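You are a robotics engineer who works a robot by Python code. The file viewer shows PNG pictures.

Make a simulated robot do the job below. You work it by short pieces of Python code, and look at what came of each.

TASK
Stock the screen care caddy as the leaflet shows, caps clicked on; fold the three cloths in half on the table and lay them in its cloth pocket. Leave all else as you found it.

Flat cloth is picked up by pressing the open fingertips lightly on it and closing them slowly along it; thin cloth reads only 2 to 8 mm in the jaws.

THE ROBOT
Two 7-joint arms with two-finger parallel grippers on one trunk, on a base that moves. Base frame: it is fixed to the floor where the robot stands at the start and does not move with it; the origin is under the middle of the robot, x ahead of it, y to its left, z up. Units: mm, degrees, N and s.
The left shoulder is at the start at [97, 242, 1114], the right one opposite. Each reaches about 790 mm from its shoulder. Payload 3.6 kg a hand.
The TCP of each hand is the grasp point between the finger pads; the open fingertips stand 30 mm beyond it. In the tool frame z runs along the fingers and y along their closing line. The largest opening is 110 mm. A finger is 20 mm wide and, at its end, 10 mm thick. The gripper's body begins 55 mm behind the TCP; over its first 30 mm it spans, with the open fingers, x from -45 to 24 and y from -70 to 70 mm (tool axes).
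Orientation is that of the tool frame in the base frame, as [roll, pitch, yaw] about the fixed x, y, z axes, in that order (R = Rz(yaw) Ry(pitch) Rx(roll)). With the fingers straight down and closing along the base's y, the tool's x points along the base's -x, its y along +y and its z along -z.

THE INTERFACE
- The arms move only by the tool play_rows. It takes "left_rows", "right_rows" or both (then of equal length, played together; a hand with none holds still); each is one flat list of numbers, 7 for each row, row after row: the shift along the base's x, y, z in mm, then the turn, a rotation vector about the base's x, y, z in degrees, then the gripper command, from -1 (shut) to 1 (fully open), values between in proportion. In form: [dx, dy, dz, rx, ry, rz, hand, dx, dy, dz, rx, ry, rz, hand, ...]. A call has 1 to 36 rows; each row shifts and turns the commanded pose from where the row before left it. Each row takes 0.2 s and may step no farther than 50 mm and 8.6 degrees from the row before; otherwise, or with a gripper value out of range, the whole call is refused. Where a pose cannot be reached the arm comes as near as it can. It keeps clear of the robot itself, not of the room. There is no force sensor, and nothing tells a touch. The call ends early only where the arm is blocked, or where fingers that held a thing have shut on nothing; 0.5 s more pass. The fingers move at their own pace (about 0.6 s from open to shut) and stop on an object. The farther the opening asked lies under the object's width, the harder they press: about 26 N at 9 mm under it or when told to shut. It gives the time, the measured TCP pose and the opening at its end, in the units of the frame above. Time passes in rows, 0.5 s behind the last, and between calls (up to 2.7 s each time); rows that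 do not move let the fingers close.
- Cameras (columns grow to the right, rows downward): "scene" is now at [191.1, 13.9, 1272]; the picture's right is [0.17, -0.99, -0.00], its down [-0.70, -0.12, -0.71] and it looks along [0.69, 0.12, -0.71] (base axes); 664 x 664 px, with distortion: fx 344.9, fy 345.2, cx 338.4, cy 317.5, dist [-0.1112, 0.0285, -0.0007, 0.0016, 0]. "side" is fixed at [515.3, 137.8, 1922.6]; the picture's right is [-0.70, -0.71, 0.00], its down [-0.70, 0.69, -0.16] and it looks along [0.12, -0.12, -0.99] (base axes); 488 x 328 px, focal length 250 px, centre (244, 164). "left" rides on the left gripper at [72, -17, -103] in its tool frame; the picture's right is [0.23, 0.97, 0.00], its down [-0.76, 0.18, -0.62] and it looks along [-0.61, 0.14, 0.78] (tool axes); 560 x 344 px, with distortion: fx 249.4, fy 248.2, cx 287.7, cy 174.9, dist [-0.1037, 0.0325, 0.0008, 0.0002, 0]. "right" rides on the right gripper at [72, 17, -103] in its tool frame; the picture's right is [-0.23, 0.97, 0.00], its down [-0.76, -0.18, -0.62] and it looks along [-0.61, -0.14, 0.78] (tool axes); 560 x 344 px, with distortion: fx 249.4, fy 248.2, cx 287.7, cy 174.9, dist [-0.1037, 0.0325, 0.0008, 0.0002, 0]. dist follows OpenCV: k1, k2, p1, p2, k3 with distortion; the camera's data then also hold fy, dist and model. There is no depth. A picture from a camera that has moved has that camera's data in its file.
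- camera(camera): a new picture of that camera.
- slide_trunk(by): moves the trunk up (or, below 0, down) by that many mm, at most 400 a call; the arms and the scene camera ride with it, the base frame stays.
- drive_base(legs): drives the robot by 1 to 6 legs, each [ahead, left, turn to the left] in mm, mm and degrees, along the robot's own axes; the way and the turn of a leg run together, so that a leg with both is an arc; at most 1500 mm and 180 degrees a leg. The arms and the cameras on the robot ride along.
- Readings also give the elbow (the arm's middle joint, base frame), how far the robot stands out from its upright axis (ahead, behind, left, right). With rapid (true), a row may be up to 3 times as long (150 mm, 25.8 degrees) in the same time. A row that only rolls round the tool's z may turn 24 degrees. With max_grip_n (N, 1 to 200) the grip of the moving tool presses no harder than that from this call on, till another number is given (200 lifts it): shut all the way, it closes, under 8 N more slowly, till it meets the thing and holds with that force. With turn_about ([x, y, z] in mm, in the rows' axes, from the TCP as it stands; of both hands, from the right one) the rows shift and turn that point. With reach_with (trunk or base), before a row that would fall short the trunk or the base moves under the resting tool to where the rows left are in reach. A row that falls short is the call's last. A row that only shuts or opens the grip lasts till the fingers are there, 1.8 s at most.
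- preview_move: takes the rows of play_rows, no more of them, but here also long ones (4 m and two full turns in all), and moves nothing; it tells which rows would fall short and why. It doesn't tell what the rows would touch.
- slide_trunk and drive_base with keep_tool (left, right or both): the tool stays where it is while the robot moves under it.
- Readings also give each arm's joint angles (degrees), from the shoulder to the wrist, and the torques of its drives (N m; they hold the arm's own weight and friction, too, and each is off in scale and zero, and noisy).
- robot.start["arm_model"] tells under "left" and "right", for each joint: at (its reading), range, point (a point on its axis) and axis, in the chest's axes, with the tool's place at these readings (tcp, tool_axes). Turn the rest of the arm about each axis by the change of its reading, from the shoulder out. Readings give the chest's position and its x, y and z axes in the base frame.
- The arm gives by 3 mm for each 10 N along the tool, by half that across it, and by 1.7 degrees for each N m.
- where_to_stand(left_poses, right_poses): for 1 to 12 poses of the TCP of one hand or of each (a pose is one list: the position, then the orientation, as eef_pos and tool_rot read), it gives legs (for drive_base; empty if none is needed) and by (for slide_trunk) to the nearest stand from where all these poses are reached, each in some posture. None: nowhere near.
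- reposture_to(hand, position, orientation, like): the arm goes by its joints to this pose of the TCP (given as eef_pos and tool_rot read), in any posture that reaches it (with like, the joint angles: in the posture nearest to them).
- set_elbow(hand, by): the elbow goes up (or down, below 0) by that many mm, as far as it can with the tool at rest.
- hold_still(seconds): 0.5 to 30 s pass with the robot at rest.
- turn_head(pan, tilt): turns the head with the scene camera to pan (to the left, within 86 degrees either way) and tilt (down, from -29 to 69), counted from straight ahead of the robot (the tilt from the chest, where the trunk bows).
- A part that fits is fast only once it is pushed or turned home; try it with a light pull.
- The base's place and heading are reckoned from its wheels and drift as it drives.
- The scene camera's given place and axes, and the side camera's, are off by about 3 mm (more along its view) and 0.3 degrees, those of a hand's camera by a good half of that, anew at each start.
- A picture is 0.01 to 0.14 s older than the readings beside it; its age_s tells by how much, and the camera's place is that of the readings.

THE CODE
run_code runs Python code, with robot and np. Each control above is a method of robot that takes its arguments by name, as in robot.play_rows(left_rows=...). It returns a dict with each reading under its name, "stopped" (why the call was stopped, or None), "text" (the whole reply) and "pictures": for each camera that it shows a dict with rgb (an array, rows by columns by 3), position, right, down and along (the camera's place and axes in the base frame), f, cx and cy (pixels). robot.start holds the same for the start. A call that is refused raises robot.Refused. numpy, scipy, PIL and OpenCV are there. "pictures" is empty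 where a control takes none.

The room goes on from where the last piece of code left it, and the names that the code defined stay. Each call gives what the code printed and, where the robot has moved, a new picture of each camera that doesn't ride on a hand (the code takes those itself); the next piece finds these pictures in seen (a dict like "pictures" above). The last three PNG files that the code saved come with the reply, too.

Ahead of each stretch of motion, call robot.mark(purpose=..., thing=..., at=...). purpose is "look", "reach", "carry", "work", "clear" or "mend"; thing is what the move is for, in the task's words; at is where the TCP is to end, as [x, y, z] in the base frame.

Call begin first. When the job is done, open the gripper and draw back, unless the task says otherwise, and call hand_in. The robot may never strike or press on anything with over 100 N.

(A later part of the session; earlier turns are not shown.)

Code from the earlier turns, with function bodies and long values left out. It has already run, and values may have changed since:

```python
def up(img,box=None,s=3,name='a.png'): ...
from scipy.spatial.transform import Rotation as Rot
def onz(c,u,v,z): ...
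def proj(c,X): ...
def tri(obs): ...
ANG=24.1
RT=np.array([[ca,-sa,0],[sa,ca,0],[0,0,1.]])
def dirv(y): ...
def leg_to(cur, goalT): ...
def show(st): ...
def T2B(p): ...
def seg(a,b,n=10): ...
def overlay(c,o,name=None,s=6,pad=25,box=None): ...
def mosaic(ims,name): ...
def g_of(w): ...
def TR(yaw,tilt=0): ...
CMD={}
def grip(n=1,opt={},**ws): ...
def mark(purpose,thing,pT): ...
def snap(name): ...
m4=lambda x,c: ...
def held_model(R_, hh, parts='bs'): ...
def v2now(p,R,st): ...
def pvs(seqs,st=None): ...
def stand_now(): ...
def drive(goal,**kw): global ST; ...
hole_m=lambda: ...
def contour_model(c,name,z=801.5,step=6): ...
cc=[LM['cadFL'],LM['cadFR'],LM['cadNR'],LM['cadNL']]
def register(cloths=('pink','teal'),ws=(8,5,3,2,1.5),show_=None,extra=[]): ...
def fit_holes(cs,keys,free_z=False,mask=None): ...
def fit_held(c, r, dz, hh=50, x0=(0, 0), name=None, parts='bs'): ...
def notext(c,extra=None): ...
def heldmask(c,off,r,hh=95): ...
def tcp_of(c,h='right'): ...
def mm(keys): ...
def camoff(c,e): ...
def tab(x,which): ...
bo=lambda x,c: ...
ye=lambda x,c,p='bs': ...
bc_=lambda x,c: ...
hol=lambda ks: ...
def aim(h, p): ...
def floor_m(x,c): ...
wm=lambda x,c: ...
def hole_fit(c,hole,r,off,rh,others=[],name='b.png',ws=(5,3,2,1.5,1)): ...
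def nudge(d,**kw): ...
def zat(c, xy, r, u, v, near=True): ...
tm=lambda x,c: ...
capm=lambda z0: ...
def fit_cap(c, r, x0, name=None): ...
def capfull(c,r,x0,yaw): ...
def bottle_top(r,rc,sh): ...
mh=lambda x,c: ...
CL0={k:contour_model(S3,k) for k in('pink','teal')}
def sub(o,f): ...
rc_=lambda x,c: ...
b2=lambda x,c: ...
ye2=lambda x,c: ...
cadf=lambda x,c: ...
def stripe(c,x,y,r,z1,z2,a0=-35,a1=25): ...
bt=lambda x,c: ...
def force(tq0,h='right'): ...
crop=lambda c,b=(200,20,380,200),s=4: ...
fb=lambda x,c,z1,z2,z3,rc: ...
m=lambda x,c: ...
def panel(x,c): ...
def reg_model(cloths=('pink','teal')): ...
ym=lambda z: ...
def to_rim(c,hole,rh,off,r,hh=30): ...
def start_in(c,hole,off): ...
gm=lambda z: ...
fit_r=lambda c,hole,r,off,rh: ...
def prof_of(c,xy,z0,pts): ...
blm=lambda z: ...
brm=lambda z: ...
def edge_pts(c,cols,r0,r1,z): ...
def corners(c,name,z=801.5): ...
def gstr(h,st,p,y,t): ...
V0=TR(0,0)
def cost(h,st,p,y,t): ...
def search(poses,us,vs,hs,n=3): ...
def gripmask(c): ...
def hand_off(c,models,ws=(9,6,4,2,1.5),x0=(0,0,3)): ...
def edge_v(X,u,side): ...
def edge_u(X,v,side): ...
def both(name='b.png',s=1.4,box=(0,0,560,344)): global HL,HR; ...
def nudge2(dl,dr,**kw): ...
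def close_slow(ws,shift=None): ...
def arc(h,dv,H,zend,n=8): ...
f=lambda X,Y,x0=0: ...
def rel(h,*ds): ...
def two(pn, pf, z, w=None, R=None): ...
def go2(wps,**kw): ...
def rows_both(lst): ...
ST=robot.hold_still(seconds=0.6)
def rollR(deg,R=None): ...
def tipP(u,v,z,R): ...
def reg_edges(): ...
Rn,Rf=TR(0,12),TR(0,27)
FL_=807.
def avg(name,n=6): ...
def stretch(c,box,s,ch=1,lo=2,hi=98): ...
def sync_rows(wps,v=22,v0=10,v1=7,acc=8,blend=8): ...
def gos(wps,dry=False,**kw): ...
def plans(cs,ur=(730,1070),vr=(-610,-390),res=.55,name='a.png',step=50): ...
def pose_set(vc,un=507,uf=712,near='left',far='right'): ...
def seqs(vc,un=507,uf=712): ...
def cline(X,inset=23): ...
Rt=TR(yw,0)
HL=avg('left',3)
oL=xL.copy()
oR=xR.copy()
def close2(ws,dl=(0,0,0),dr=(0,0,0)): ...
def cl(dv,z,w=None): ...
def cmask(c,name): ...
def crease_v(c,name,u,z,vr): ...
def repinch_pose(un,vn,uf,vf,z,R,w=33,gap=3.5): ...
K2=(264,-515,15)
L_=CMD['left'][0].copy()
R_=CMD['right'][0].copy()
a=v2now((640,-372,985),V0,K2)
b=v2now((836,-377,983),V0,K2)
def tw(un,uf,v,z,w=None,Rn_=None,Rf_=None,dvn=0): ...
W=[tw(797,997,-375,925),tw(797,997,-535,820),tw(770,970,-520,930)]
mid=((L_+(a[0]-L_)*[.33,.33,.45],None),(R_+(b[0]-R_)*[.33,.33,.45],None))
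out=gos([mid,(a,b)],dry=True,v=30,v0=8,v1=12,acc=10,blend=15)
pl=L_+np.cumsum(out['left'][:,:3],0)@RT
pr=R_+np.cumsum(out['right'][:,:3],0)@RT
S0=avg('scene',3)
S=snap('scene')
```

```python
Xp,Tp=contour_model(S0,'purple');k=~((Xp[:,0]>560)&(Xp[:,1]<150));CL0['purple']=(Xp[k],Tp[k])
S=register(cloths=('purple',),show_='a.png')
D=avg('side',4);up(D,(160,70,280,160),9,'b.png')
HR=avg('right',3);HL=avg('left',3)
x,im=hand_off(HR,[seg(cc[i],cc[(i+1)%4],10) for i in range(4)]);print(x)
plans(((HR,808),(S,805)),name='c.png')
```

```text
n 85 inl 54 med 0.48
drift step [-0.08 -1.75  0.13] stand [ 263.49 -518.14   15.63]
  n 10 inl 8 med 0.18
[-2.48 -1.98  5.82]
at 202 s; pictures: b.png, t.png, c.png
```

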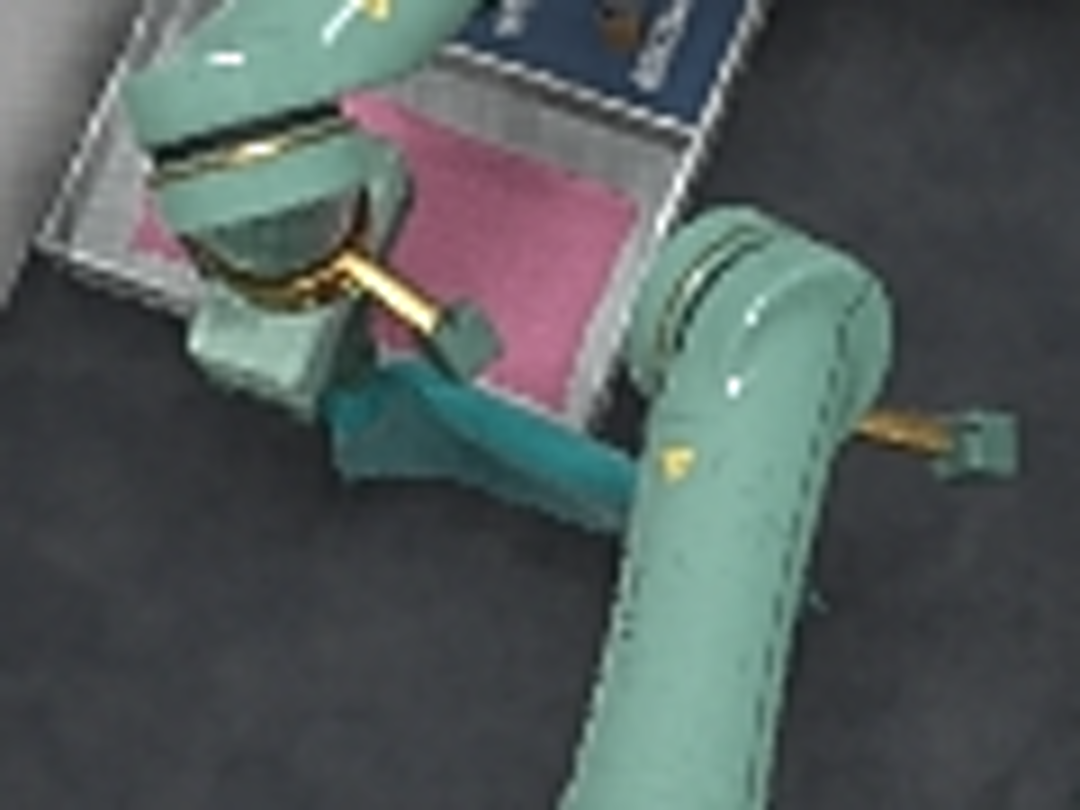

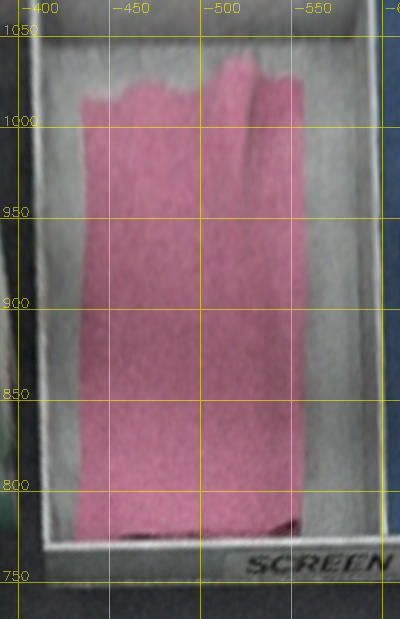

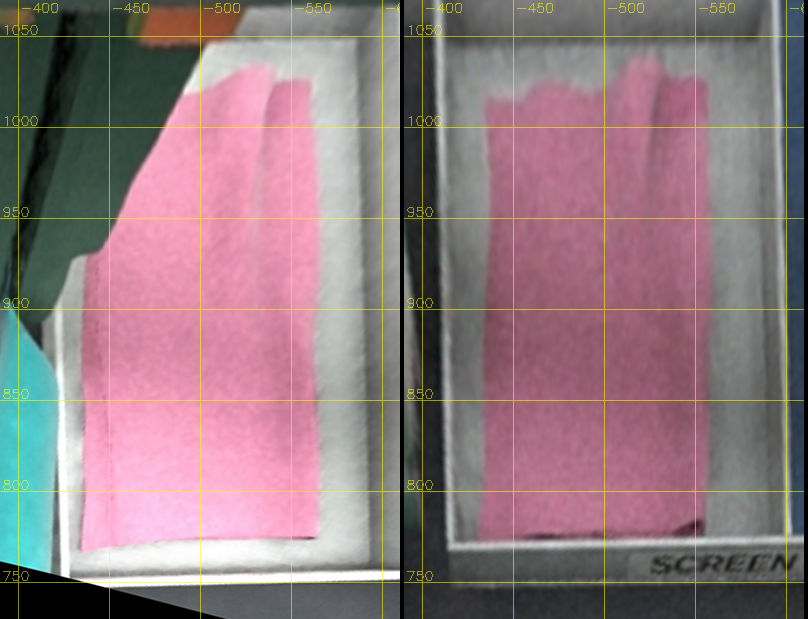

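```python
mark('carry','teal cloth',tw(797,997,-544,FL_+13)[1][0])
gos([tw(760,959,-377,FL_+143,None,TR(0,9),TR(0,21)),tw(797,997,-381,FL_+127)],v=34,v0=12,v1=10,acc=12,blend=18)
both('b.png');S=snap('scene');up(S,(300,230,560,460),4,'a.png');D=snap('side');up(D,(150,50,270,150),9,'c.png')
```

```text
left 7 rows; at [ 790.52 -380.12  965.8 ] err [-0.25  0.88  0.46] rot err [-0.1   0.2  -0.01] w 2.3 q [ 107.   11.  -90.   86.  117. -104.   93.] elb [ 582. -146. 1141.]
right 7 rows; at [ 983.36 -380.32  960.6 ] err [-0.02  0.68 -0.13] rot err [0.09 0.   0.26] w 2.7 q [ 111.   -3. -111.   38. -114.   82. -144.] elb [ 707. -599. 1151.]
at 205 s; pictures: scene, side, b.png, a.png, c.png
```

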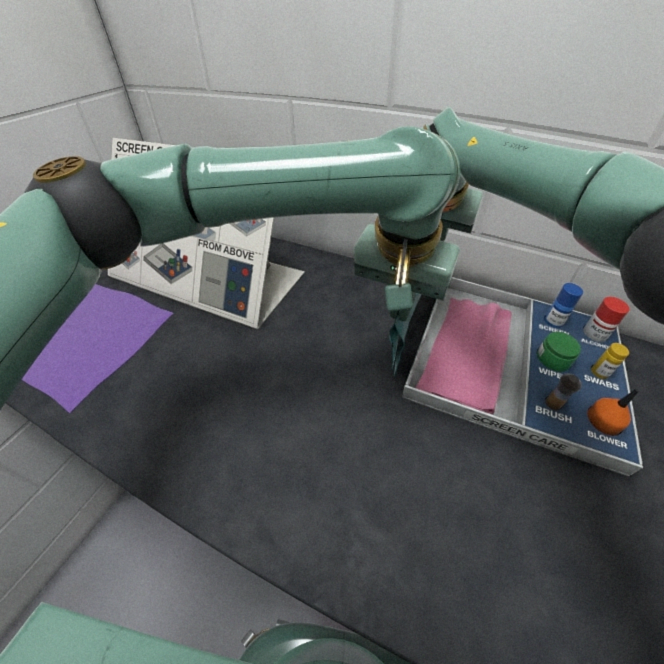

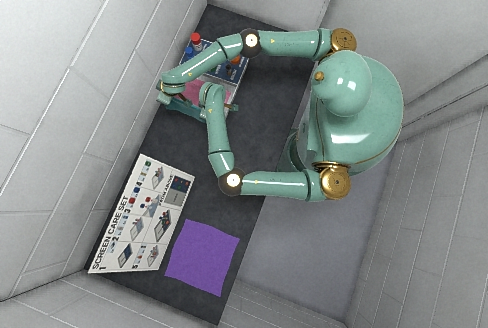

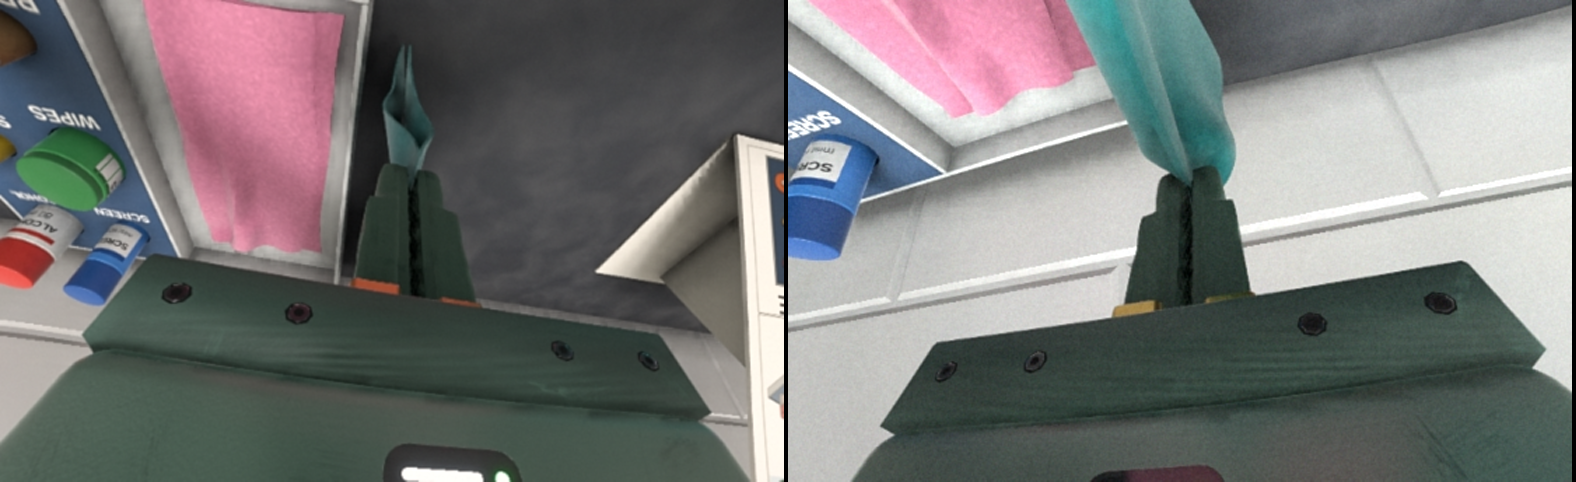

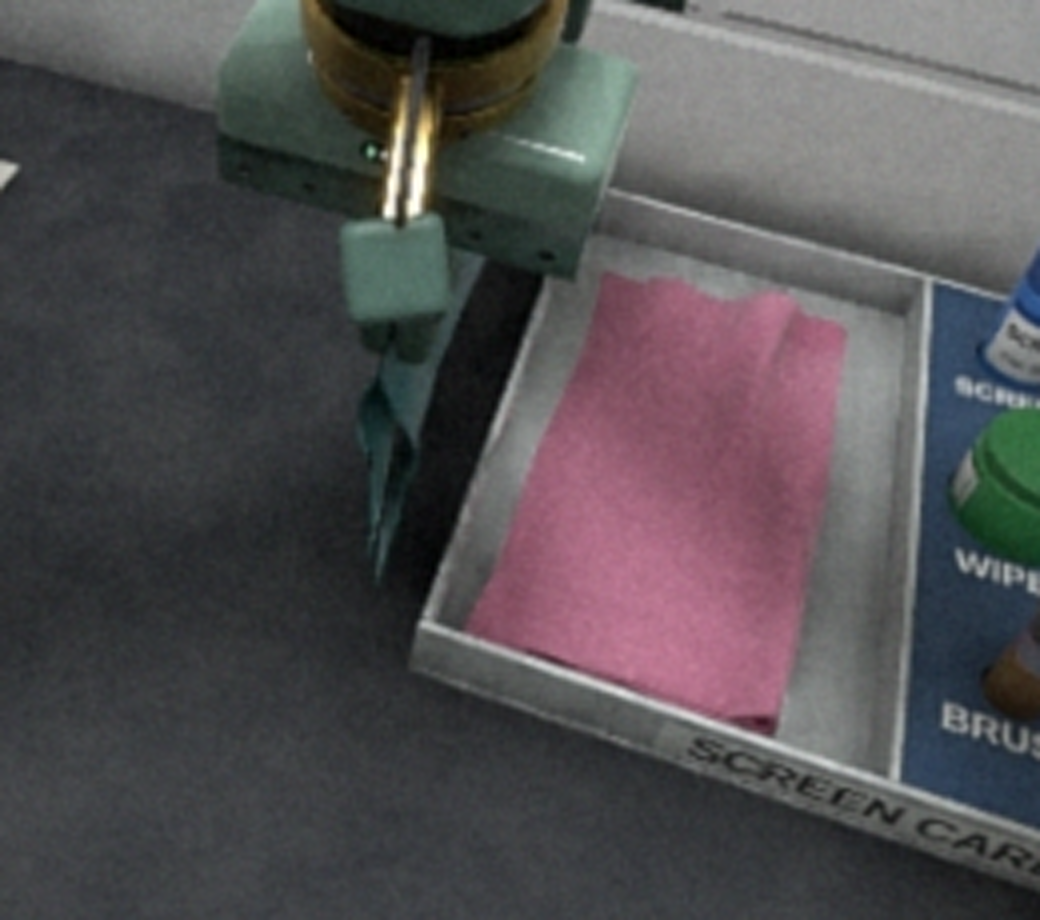

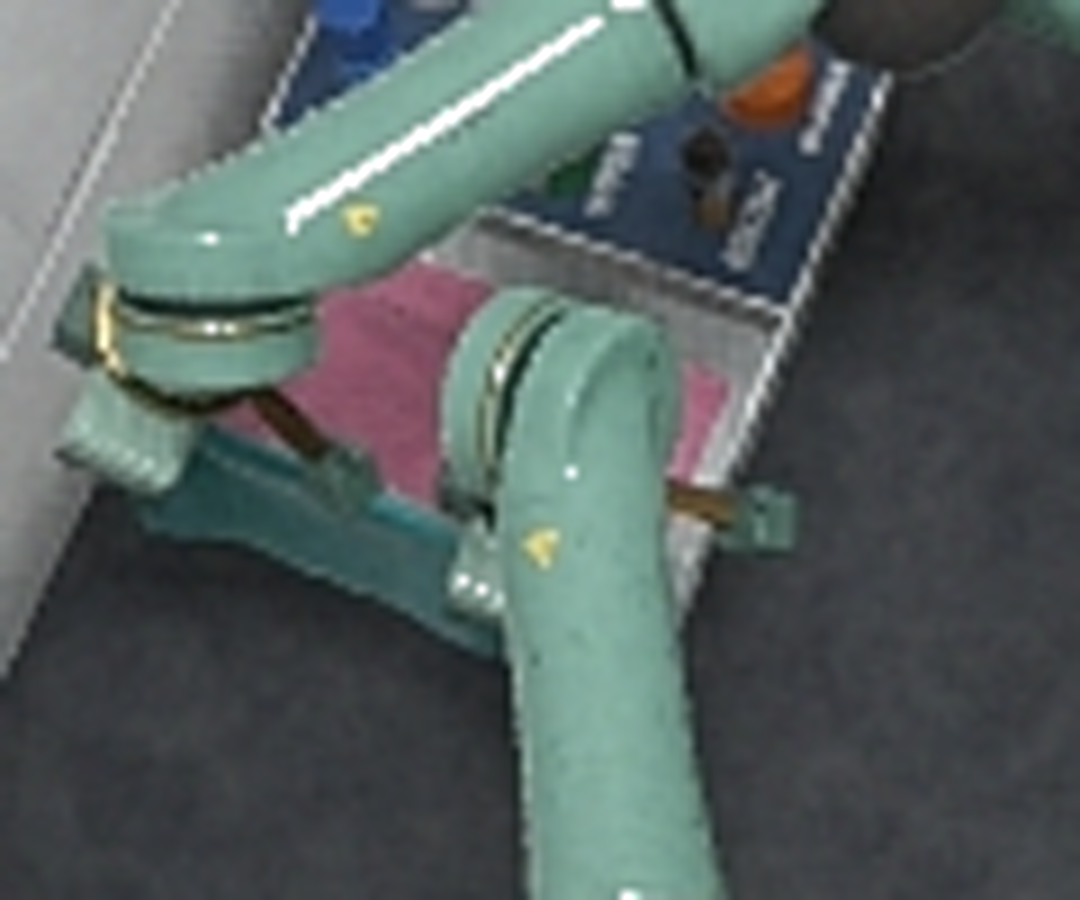

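```python
c_=tri([(HL,405/1.4-.5,46/1.4-.5),(S,300+378/4-.5,230+585/4-.5)]);print(c_)
assert 768<c_[0][0]<800 and 795<c_[0][2]<828
W=[tw(797,998,-420,FL_+118),tw(797,998,-460,FL_+93),tw(797,998,-500,FL_+59),tw(796,997,-528,FL_+34),tw(796,997,-544,FL_+13)]
gos(W,v=23,v0=10,v1=7,acc=8,blend=7)
both('b.png');S=snap('scene');D=snap('side');plans(((S,809),(HL,813),(HR,812),(D,809)))
```

```text
(array([ 791.01, -388.12,  789.11]), [1.8, 1.8])
Traceback (most recent call last):
  File "code125", line 2, in <module>
    assert 768<c_[0][0]<800 and 795<c_[0][2]<828
           ^^^^^^^^^^^^^^^^^^^^^^^^^^^^^^^^^^^^^
AssertionError
at 205 s; pictures: none, as the robot has not moved
```

```python
print([np.round(onz(HL,405/1.4-.5,46/1.4-.5,z)) for z in(805,820)])
W=[tw(797,998,-420,FL_+118),tw(797,998,-460,FL_+93),tw(797,998,-500,FL_+59),tw(796,997,-528,FL_+34),tw(796,997,-544,FL_+13)]
gos(W,v=23,v0=10,v1=7,acc=8,blend=7)
both('b.png');S=snap('scene');D=snap('side');plans(((S,809),(HL,813),(HR,812),(D,809)))
```

```text
[array([ 785., -387.,  805.]), array([ 780., -388.,  820.])]
left 11 rows; at [ 789.62 -543.52  851.5 ] err [-0.14  0.48  0.16] rot err [-0.    0.2   0.01] w 2.3 q [ 95. -18. -96.  61. 103. -94.  94.] elb [ 599. -299. 1074.]
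right 11 rows; at [ 983.49 -543.6   847.5 ] err [0.11 0.4  0.77] rot err [0.18 0.2  0.2 ] w 2.7 q [ 106.   27. -116.   73. -125.   66. -126.] elb [ 733. -759. 1121.]
at 207 s; pictures: scene, side, b.png, t.png, a.png
```

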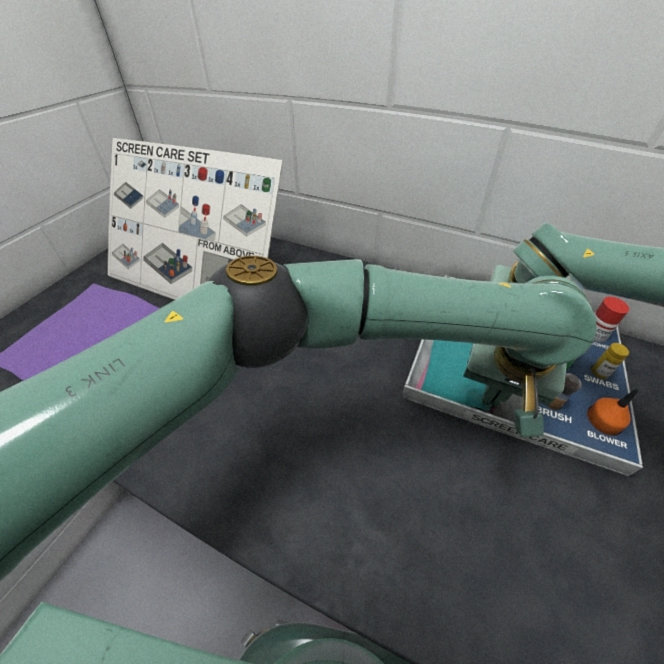

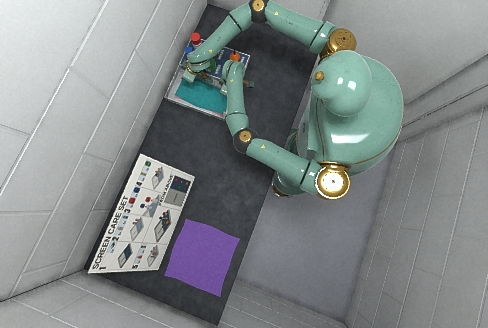

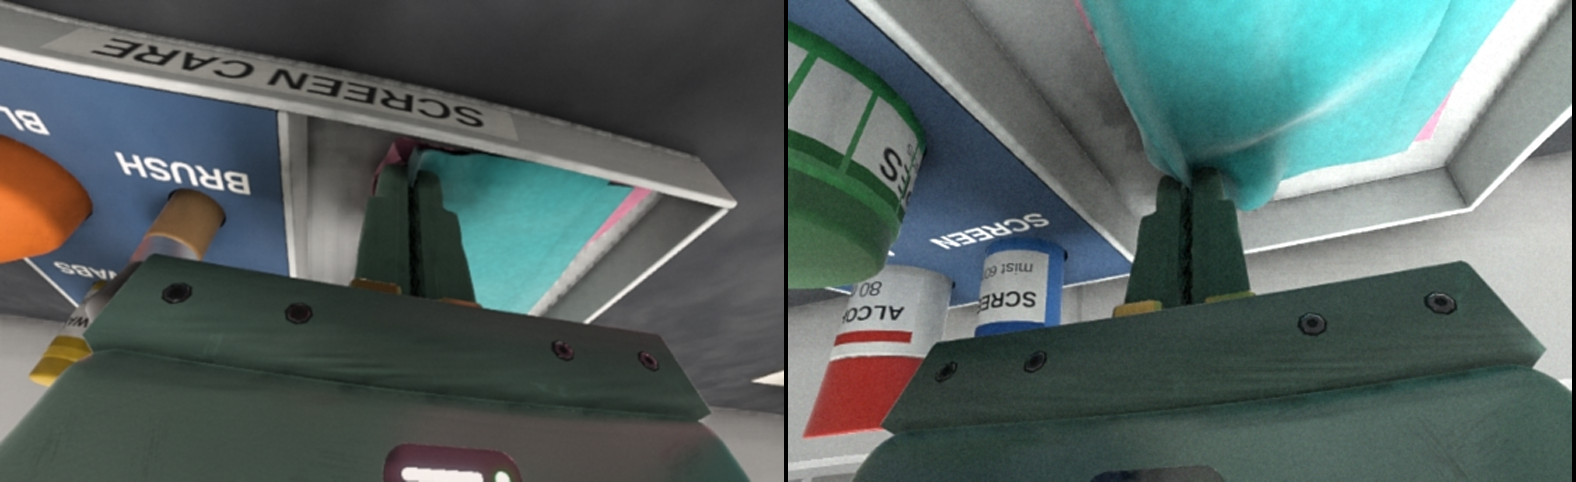

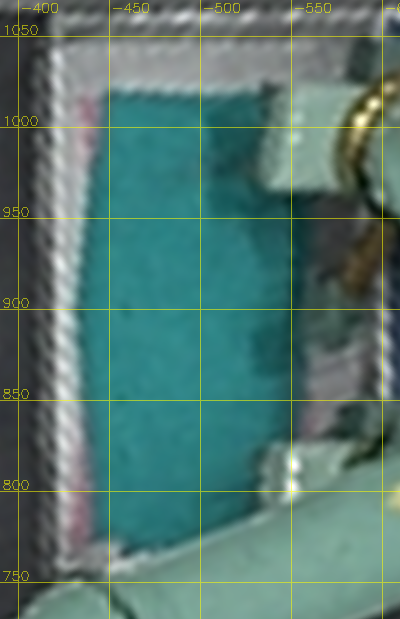

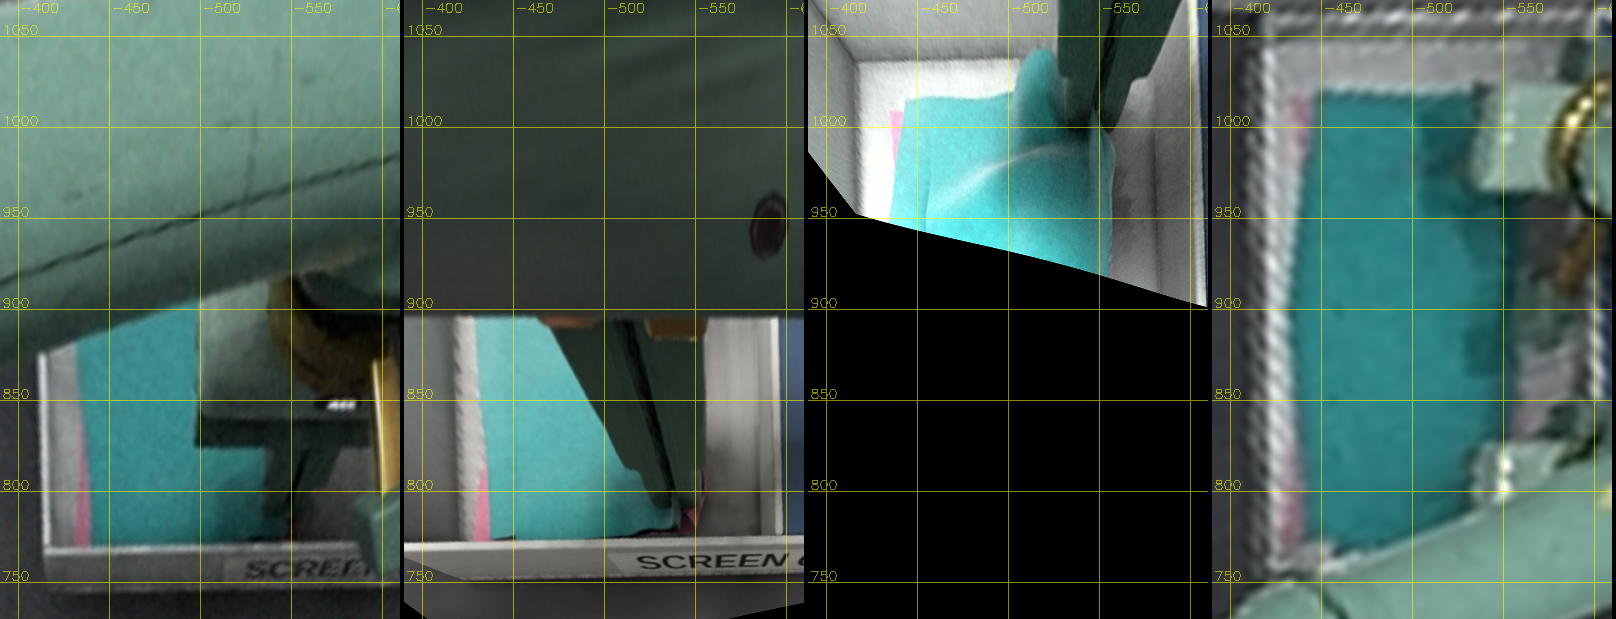

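```python
mark('clear','teal cloth',CMD['right'][0]+[-35,20,110])
rows_both([((0,-2,0),14),((0,-2,2),26),((-1,0,6),34),((-3,1,16),38),((-7,4,26),42),((-10,8,30),46),((-9,7,20),46),((-5,4,10),46)])
both('b.png');S=snap('scene');D=snap('side');plans(((S,809),(HL,813),(HR,812),(D,809)))
```

```text
left 8 rows; at [ 753.94 -523.62  961.2 ] err [-0.82  0.38 -0.14] rot err [ 0.   -0.1   0.01] w 46.3 q [ 109.  -10.  -91.   79.  117. -104.  106.] elb [ 602. -256. 1147.]
right 8 rows; at [ 948.87 -523.49  957.2 ] err [0.49 0.51 0.47] rot err [-0.36 -0.    0.23] w 45.8 q [ 120.   28. -115.   84. -122.   79. -128.] elb [ 722. -769. 1191.]
at 210 s; pictures: scene, side, b.png, t.png, a.png
```

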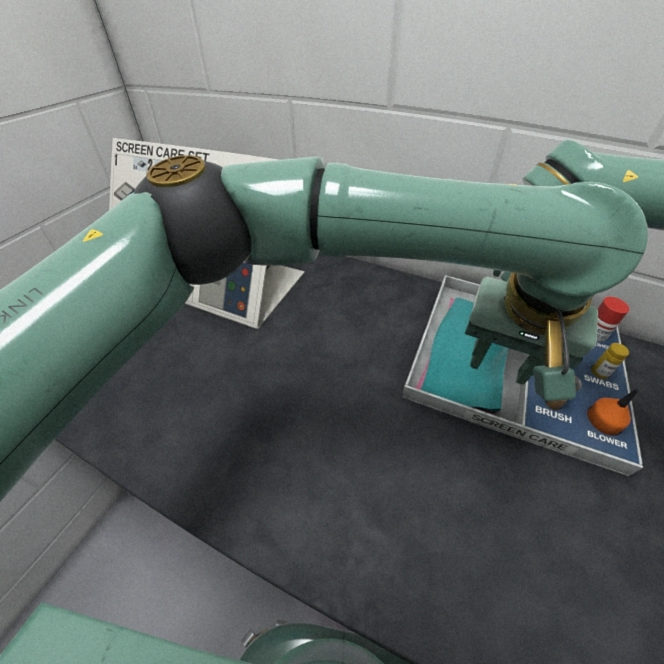

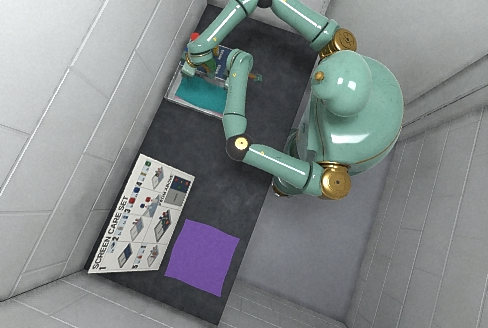

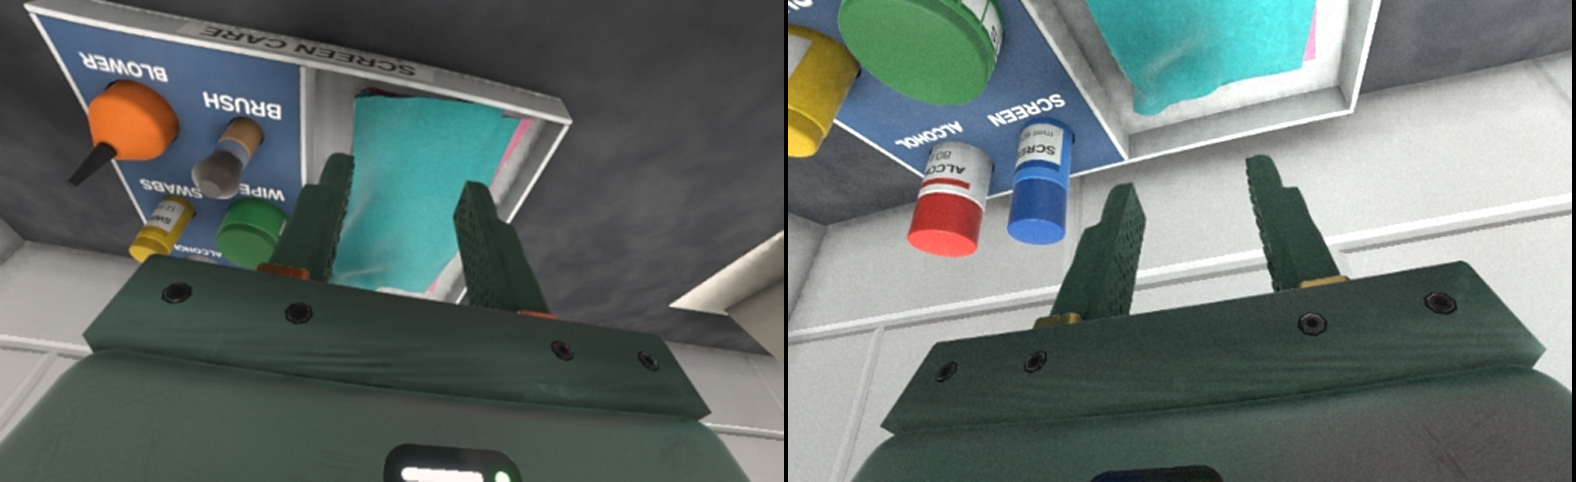

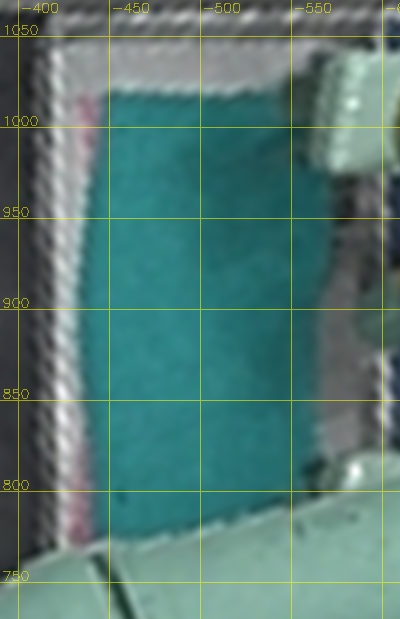

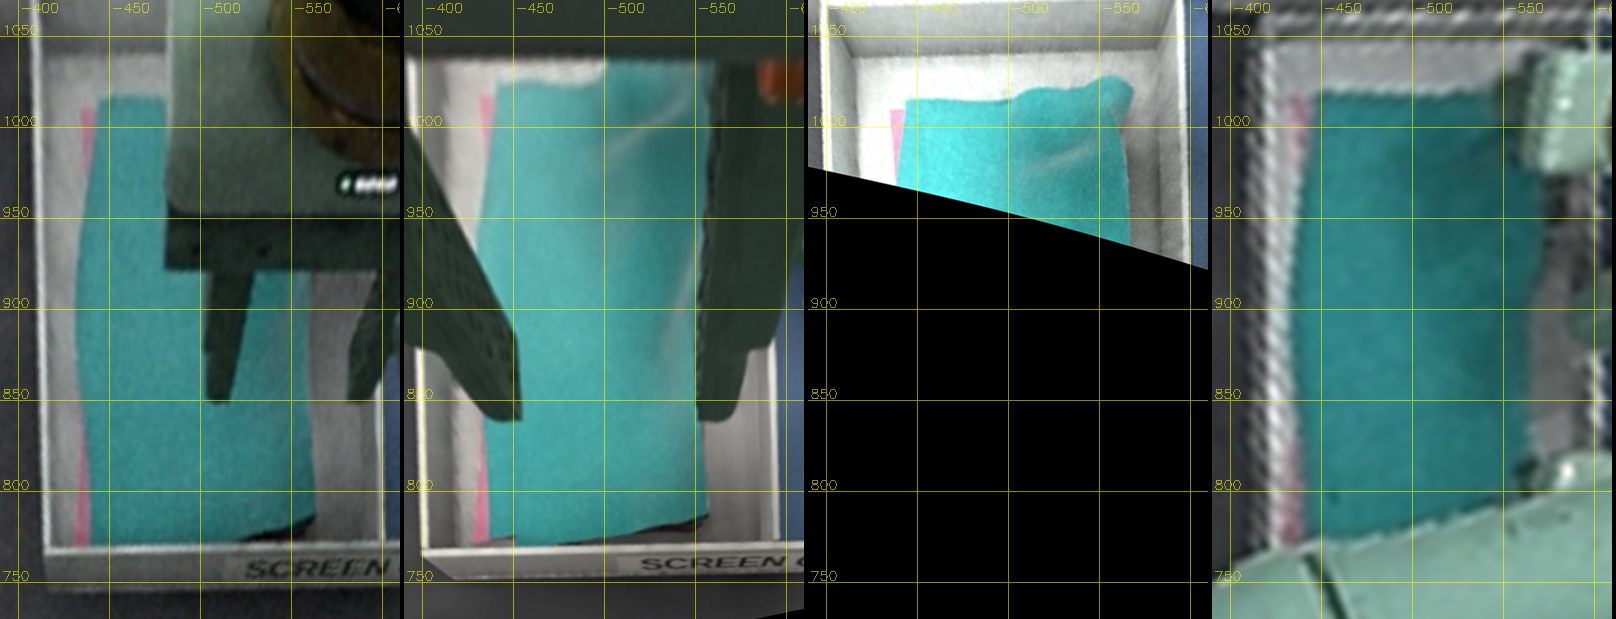

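```python
Pq=(222,-208,48)
ppn=np.array([508.,178.]);ppf=np.array([712.,185.]);Rp_=TR(1.8,0)
def arc_stands(s0,goal,n=20):
    b=T2B([s0[0],s0[1],0]);lg=leg_to([b[0],b[1],s0[2]+ANG],goal);o=[np.array(s0,float)]
    for i in range(n):
        h=np.radians(o[-1][2]+lg[2]/n/2);o.append(o[-1]+[(lg[0]*np.cos(h)-lg[1]*np.sin(h))/n,(lg[0]*np.sin(h)+lg[1]*np.cos(h))/n,lg[2]/n])
    return np.array(o)
def hand_pts(p,R,w=46):
    P=[(x,y,z) for x in(-10,10) for y in(-w/2-10,w/2+10) for z in(30,)]+[(x,y,z) for x in(-24,24) for y in(-70,70) for z in(-55,-110)]+[(-45,y,z) for y in(-22,22) for z in(-55,-100)]+[(50*np.cos(a),50*np.sin(a),z) for a in np.arange(0,6.28,.5) for z in(-140,-190)]
    return p+np.array(P)@R.T
LF=np.array([[772+ (930-772)*t,v,800+260*t] for t in np.linspace(0,1,30) for v in np.linspace(-125,300,44)])
def clearance(pts): return np.min(np.linalg.norm(pts[:,None]-LF[None],axis=2))
def at_stand(p,R,s_from,s_to):
    Q=Rot.from_euler('z',s_to[2]-s_from[2],degrees=True).as_matrix();return Q@(np.array(p,float)-[s_from[0],s_from[1],0])+[s_to[0],s_to[1],0],Q@R
for back in(0,30,50,70):
    d=-back*dirv(48)
    pf_=np.r_[ppf,923]+d
    A=arc_stands(stand_now(),Pq)
    print(back,round(min(clearance(hand_pts(*at_stand(pf_,Rp_,Pq,s))) for s in A)),'max base u',A[:,0].max().round(),np.round(v2now(pf_,Rp_,Pq)[0]),np.round(v2now(np.r_[ppn,925]+d,Rp_,Pq)[0]),
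      pvs({'left':[(np.r_[ppn,925]+d,Rp_)]+seqs(181)['left'][1:],'right':[(pf_,Rp_)]+seqs(181)['right'][1:]},Pq))
for h,p,y,t in pose_set(181): print(gstr(h,Pq,p,y,t))
print(gstr('left',Pq,np.r_[ppn,925]-50*dirv(48),0,0))
print(np.round(A[::4]))
```

```text
0 3 max base u 269.0 [ 887. -447.  923.] [ 711. -344.  925.] ok
30 4 max base u 269.0 [ 859. -455.  923.] [ 682. -352.  925.] ok
50 7 max base u 269.0 [ 839. -461.  923.] [ 663. -357.  925.] ok
70 22 max base u 269.0 [ 820. -466.  923.] [ 644. -363.  925.] ok
l d439 ab15 bend81 E(248,301)
r d546 ab9 bend81 E(708,-105)
l d430 ab16 bend93 E(247,306)
r d539 ab11 bend93 E(715,-108)
l d409 ab-1 bend82 E(319,252)
r d423 ab38 bend82 E(772,-244)
l d410 ab-3 bend82 E(324,246)
r d416 ab39 bend82 E(772,-253)
l d409 ab5 bend96 E(294,274)
r d456 ab30 bend96 E(763,-202)
l d385 ab17 bend90 E(240,309)
[[ 263. -517.   16.]
 [ 269. -454.   22.]
 [ 268. -391.   29.]
 [ 260. -328.   35.]
 [ 244. -267.   42.]
 [ 222. -208.   48.]]
at 210 s; pictures: scene, side
```

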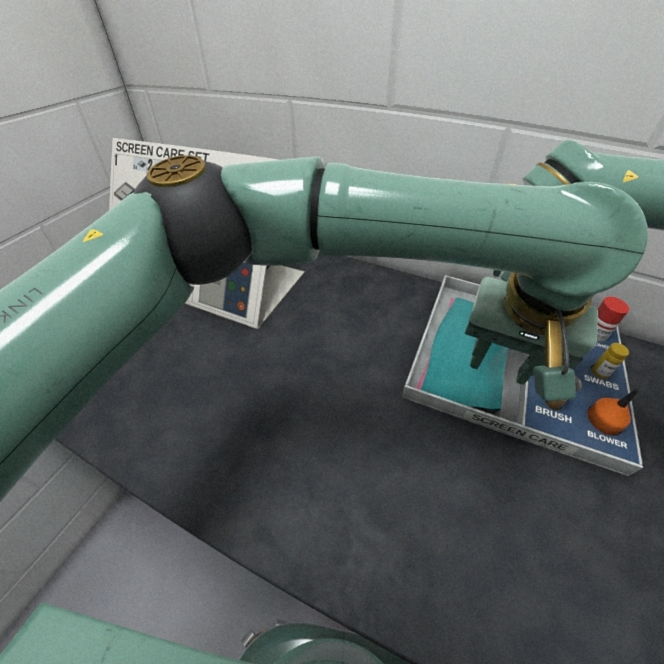

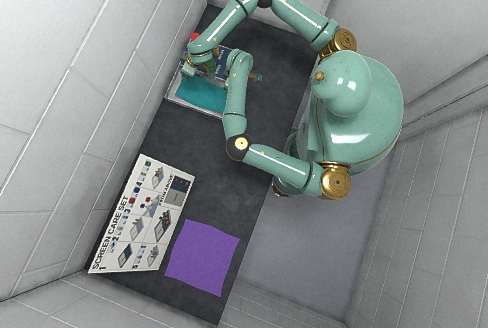

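```python
for Pq_ in[(222,-208,48),(195,-190,46),(175,-175,45)]:
  A=arc_stands(stand_now(),Pq_)
  print(Pq_,'cost',round(min(cost(h,Pq_,p,y,t) for h,p,y,t in pose_set(181)),1),'max u',A[:,0].max().round())
  for d in[(-35,-35,50),(-50,-20,50),(-50,0,50),(-60,-30,30),(-60,0,30)]:
    pf_=np.r_[ppf,923]+d;pn_=np.r_[ppn,925]+d
    print('  ',d,round(min(clearance(hand_pts(*at_stand(pf_,Rp_,Pq_,s))) for s in A)),np.round(v2now(pf_,Rp_,Pq_)[0]),np.round(v2now(pn_,Rp_,Pq_)[0]),gstr('left',Pq_,pn_,0,0),
      pvs({'left':[(pn_,Rp_)]+seqs(181)['left'][1:],'right':[(pf_,Rp_)]+seqs(181)['right'][1:]},Pq_))
```

```text
(222, -208, 48) cost 17.4 max u 269.0
   (-35, -35, 50) 33 [ 839. -458.  973.] [ 663. -355.  975.] l d387 ab17 bend95 E(238,309) ok
   (-50, -20, 50) 35 [ 834. -437.  973.] [ 658. -334.  975.] l d378 ab21 bend95 E(218,317) ok
   (-50, 0, 50) 26 [ 845. -420.  973.] [ 669. -317.  975.] l d386 ab23 bend95 E(208,321) ok
   (-60, -30, 30) 36 [ 821. -440.  953.] [ 645. -337.  955.] l d363 ab22 bend93 E(216,319) ok
   (-60, 0, 30) 23 [ 837. -415.  953.] [ 661. -312.  955.] l d374 ab25 bend93 E(199,325) ok
(195, -190, 46) cost 14.1 max u 264.0
   (-35, -35, 50) 31 [ 851. -467.  973.] [ 671. -370.  975.] l d399 ab14 bend95 E(244,318) ok
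   (-50, -20, 50) 32 [ 846. -447.  973.] [ 666. -350.  975.] l d389 ab18 bend95 E(225,328) ok
   (-50, 0, 50) 26 [ 856. -429.  973.] [ 676. -332.  975.] l d395 ab20 bend95 E(215,333) ok
   (-60, -30, 30) 34 [ 832. -450.  953.] [ 652. -353.  955.] l d374 ab18 bend93 E(224,330) ok
   (-60, 0, 30) 23 [ 847. -424.  953.] [ 667. -327.  955.] l d384 ab22 bend93 E(207,337) ok
(175, -175, 45) cost 10.9 max u 263.0
   (-35, -35, 50) 28 [ 860. -480.  973.] [ 679. -386.  975.] l d411 ab11 bend95 E(248,323) ok
   (-50, -20, 50) 31 [ 854. -459.  973.] [ 673. -365.  975.] l d400 ab15 bend95 E(230,334) ok
   (-50, 0, 50) 24 [ 864. -442.  973.] [ 683. -348.  975.] l d405 ab17 bend95 E(220,340) ok
   (-60, -30, 30) 34 [ 841. -463.  953.] [ 659. -369.  955.] l d386 ab15 bend93 E(229,336) ok
   (-60, 0, 30) 22 [ 855. -437.  953.] [ 674. -343.  955.] l d393 ab18 bend93 E(212,344) ok
at 210 s; pictures: scene, side
```

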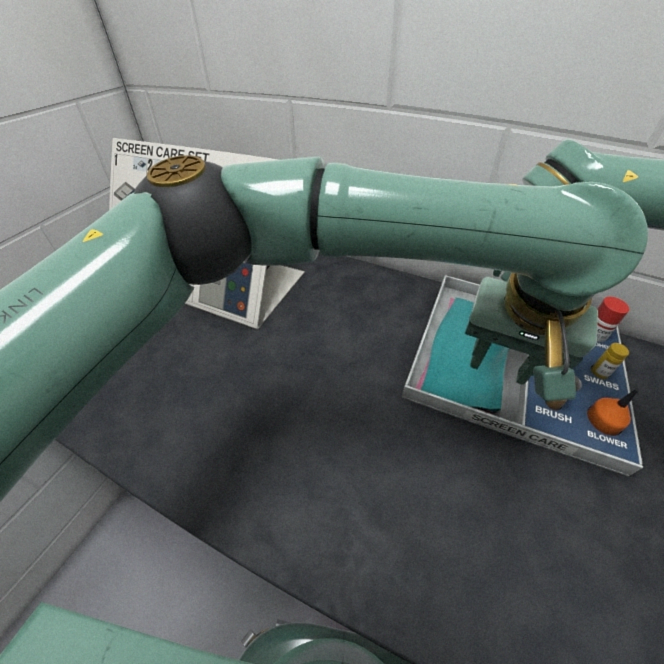

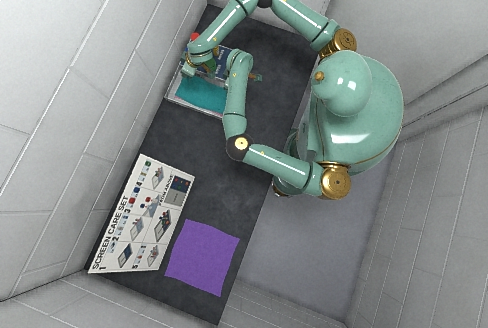

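```python
Pq=(212,-205,48);d=np.array([-68,-60,45.])
A=arc_stands(stand_now(),Pq)
pf_=np.r_[ppf,923]+d;pn_=np.r_[ppn,925]+d
cl_=min(clearance(hand_pts(*at_stand(pf_,Rp_,Pq,s))) for s in A);print(cl_,A[:,0].max(),gstr('left',(208,-399,32.5),(517,-90,834),0,0),gstr('left',Pq,pn_,0,0))
t=pvs({'left':[(pn_,Rp_)]+seqs(181)['left'][1:],'right':[(pf_,Rp_)]+seqs(181)['right'][1:]},Pq);print(t)
assert cl_>45 and t=='ok'
a=v2now(pn_,Rp_,Pq);b=v2now(pf_,Rp_,Pq);print(a[0],b[0])
mark('reach','purple cloth',(*ppf,831))
gos([((a[0],a[1],g_of(46)),(b[0],b[1],g_of(46)))],v=42,v0=16,v1=12,acc=14)
show(ST)
```

```text
61.37636858745374 267.2617582247908 l d372 ab25 bend82 E(323,120) l d357 ab17 bend94 E(227,313)
ok
[ 628.61 -366.12  970.  ] [ 804.74 -469.3   968.  ]
left 8 rows; at [ 628.32 -365.21  970.1 ] err [-0.29  0.91  0.1 ] rot err [-0.17  0.1   0.04] w 46.3 q [ 109.   23.  -88.  119.  134. -111.   86.] elb [ 551.  -86. 1150.]
right 8 rows; at [ 805.62 -468.7   968.7 ] err [0.88 0.59 0.7 ] rot err [ 0.04 -0.14  0.04] w 45.8 q [ 120.   24. -106.   91. -104.   98. -100.] elb [ 724. -745. 1194.]
t 211.6 stopped None
left T [ 628.32 -365.21  970.1 ] yaw -30.5 tilt -0.0 roll -0.2 w 46.3 q [ 109.   23.  -88.  119.  134. -111.   86.] elb [ 550.94  -85.96 1150.1 ]
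right T [ 805.62 -468.7   968.7 ] yaw -30.5 tilt 0.1 roll 0.1 w 45.8 q [ 120.   24. -106.   91. -104.   98. -100.] elb [ 724.19 -744.65 1193.9 ]
base [ 263.73 -519.42] 15.3 chest [ 338.16 -495.91 1118.5 ] bow 12.5
at 212 s; pictures: scene, side
```

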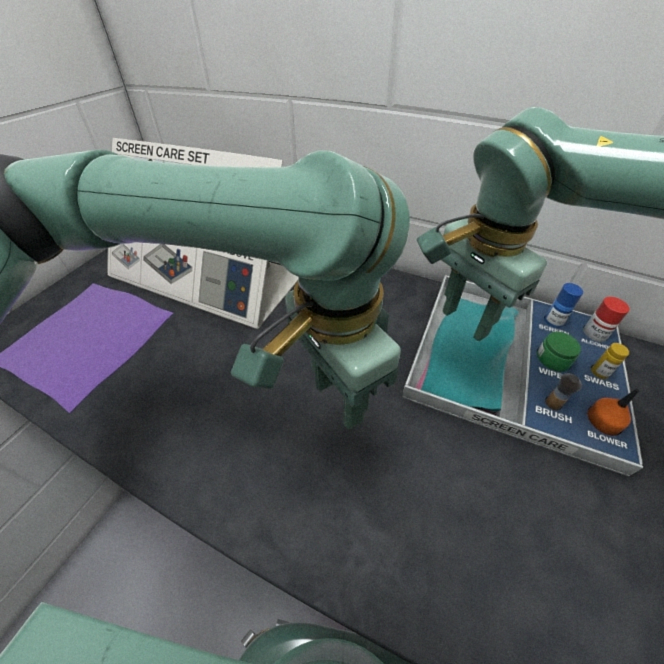

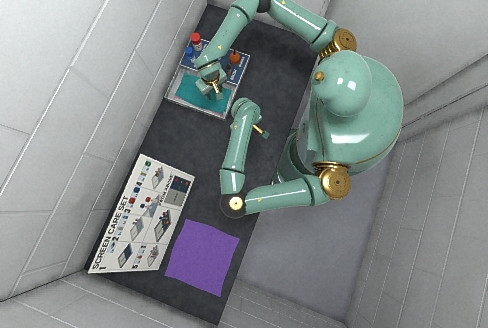

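```python
S1=avg('scene',3);HR1=avg('right',3);HL1=avg('left',3)
Xa,Ta=contour_model(S1,'purple');pa=proj(S1,Xa);ka=pa[:,0]>6
Xb,Tb=CL0['purple']
print(corners(S1,'purple'),corners(S0,'purple'))
kb=(Xb[:,1]>270)&(Xb[:,0]<530)
CL0['purple']=(np.vstack([Xa[ka],Xb[kb]]),np.vstack([Ta[ka],Tb[kb]]))
mosaic([crop(HR1,(60,0,500,260),2),crop(S1,(400,270,540,430),3.3)],'c.png')
drive(Pq)
S=snap('scene');overlay(S,reg_model(('purple',)),'a.png',1.6,box=(0,0,664,664));both('b.png');show(ST)
```

```text
{'FL': array([720.82, 304.85]), 'FR': array([732.28,  58.72]), 'NR': array([485.89,  49.76]), 'NL': array([497.72, 298.24])} {'FL': array([723.04, 302.04]), 'FR': array([605.71,  45.93]), 'NR': array([487.4 ,  49.44]), 'NL': array([479.6 , 296.21])}
leg [122.81 295.89  32.32] stopped None stand [ 209.3  -199.     48.24] R [640.13 133.63 968.7 ] L [435.12 124.93 970.4 ]
t 214.3 stopped None
left T [435.12 124.93 970.4 ] yaw 2.1 tilt -0.1 roll -0.2 w 46.3 q [ 108.   23.  -87.  119.  134. -113.   87.] elb [ 221.18  318.64 1145.9 ]
right T [640.13 133.63 968.7 ] yaw 2.2 tilt 0.1 roll 0.1 w 45.8 q [ 119.   24. -105.   91. -105.   98. -100.] elb [ 721.84 -143.31 1190.9 ]
base [ 211.95 -198.63] 48.3 chest [ 261.28 -140.78 1118.6 ] bow 12.5
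at 214 s; pictures: scene, side, c.png, a.png, b.png
```

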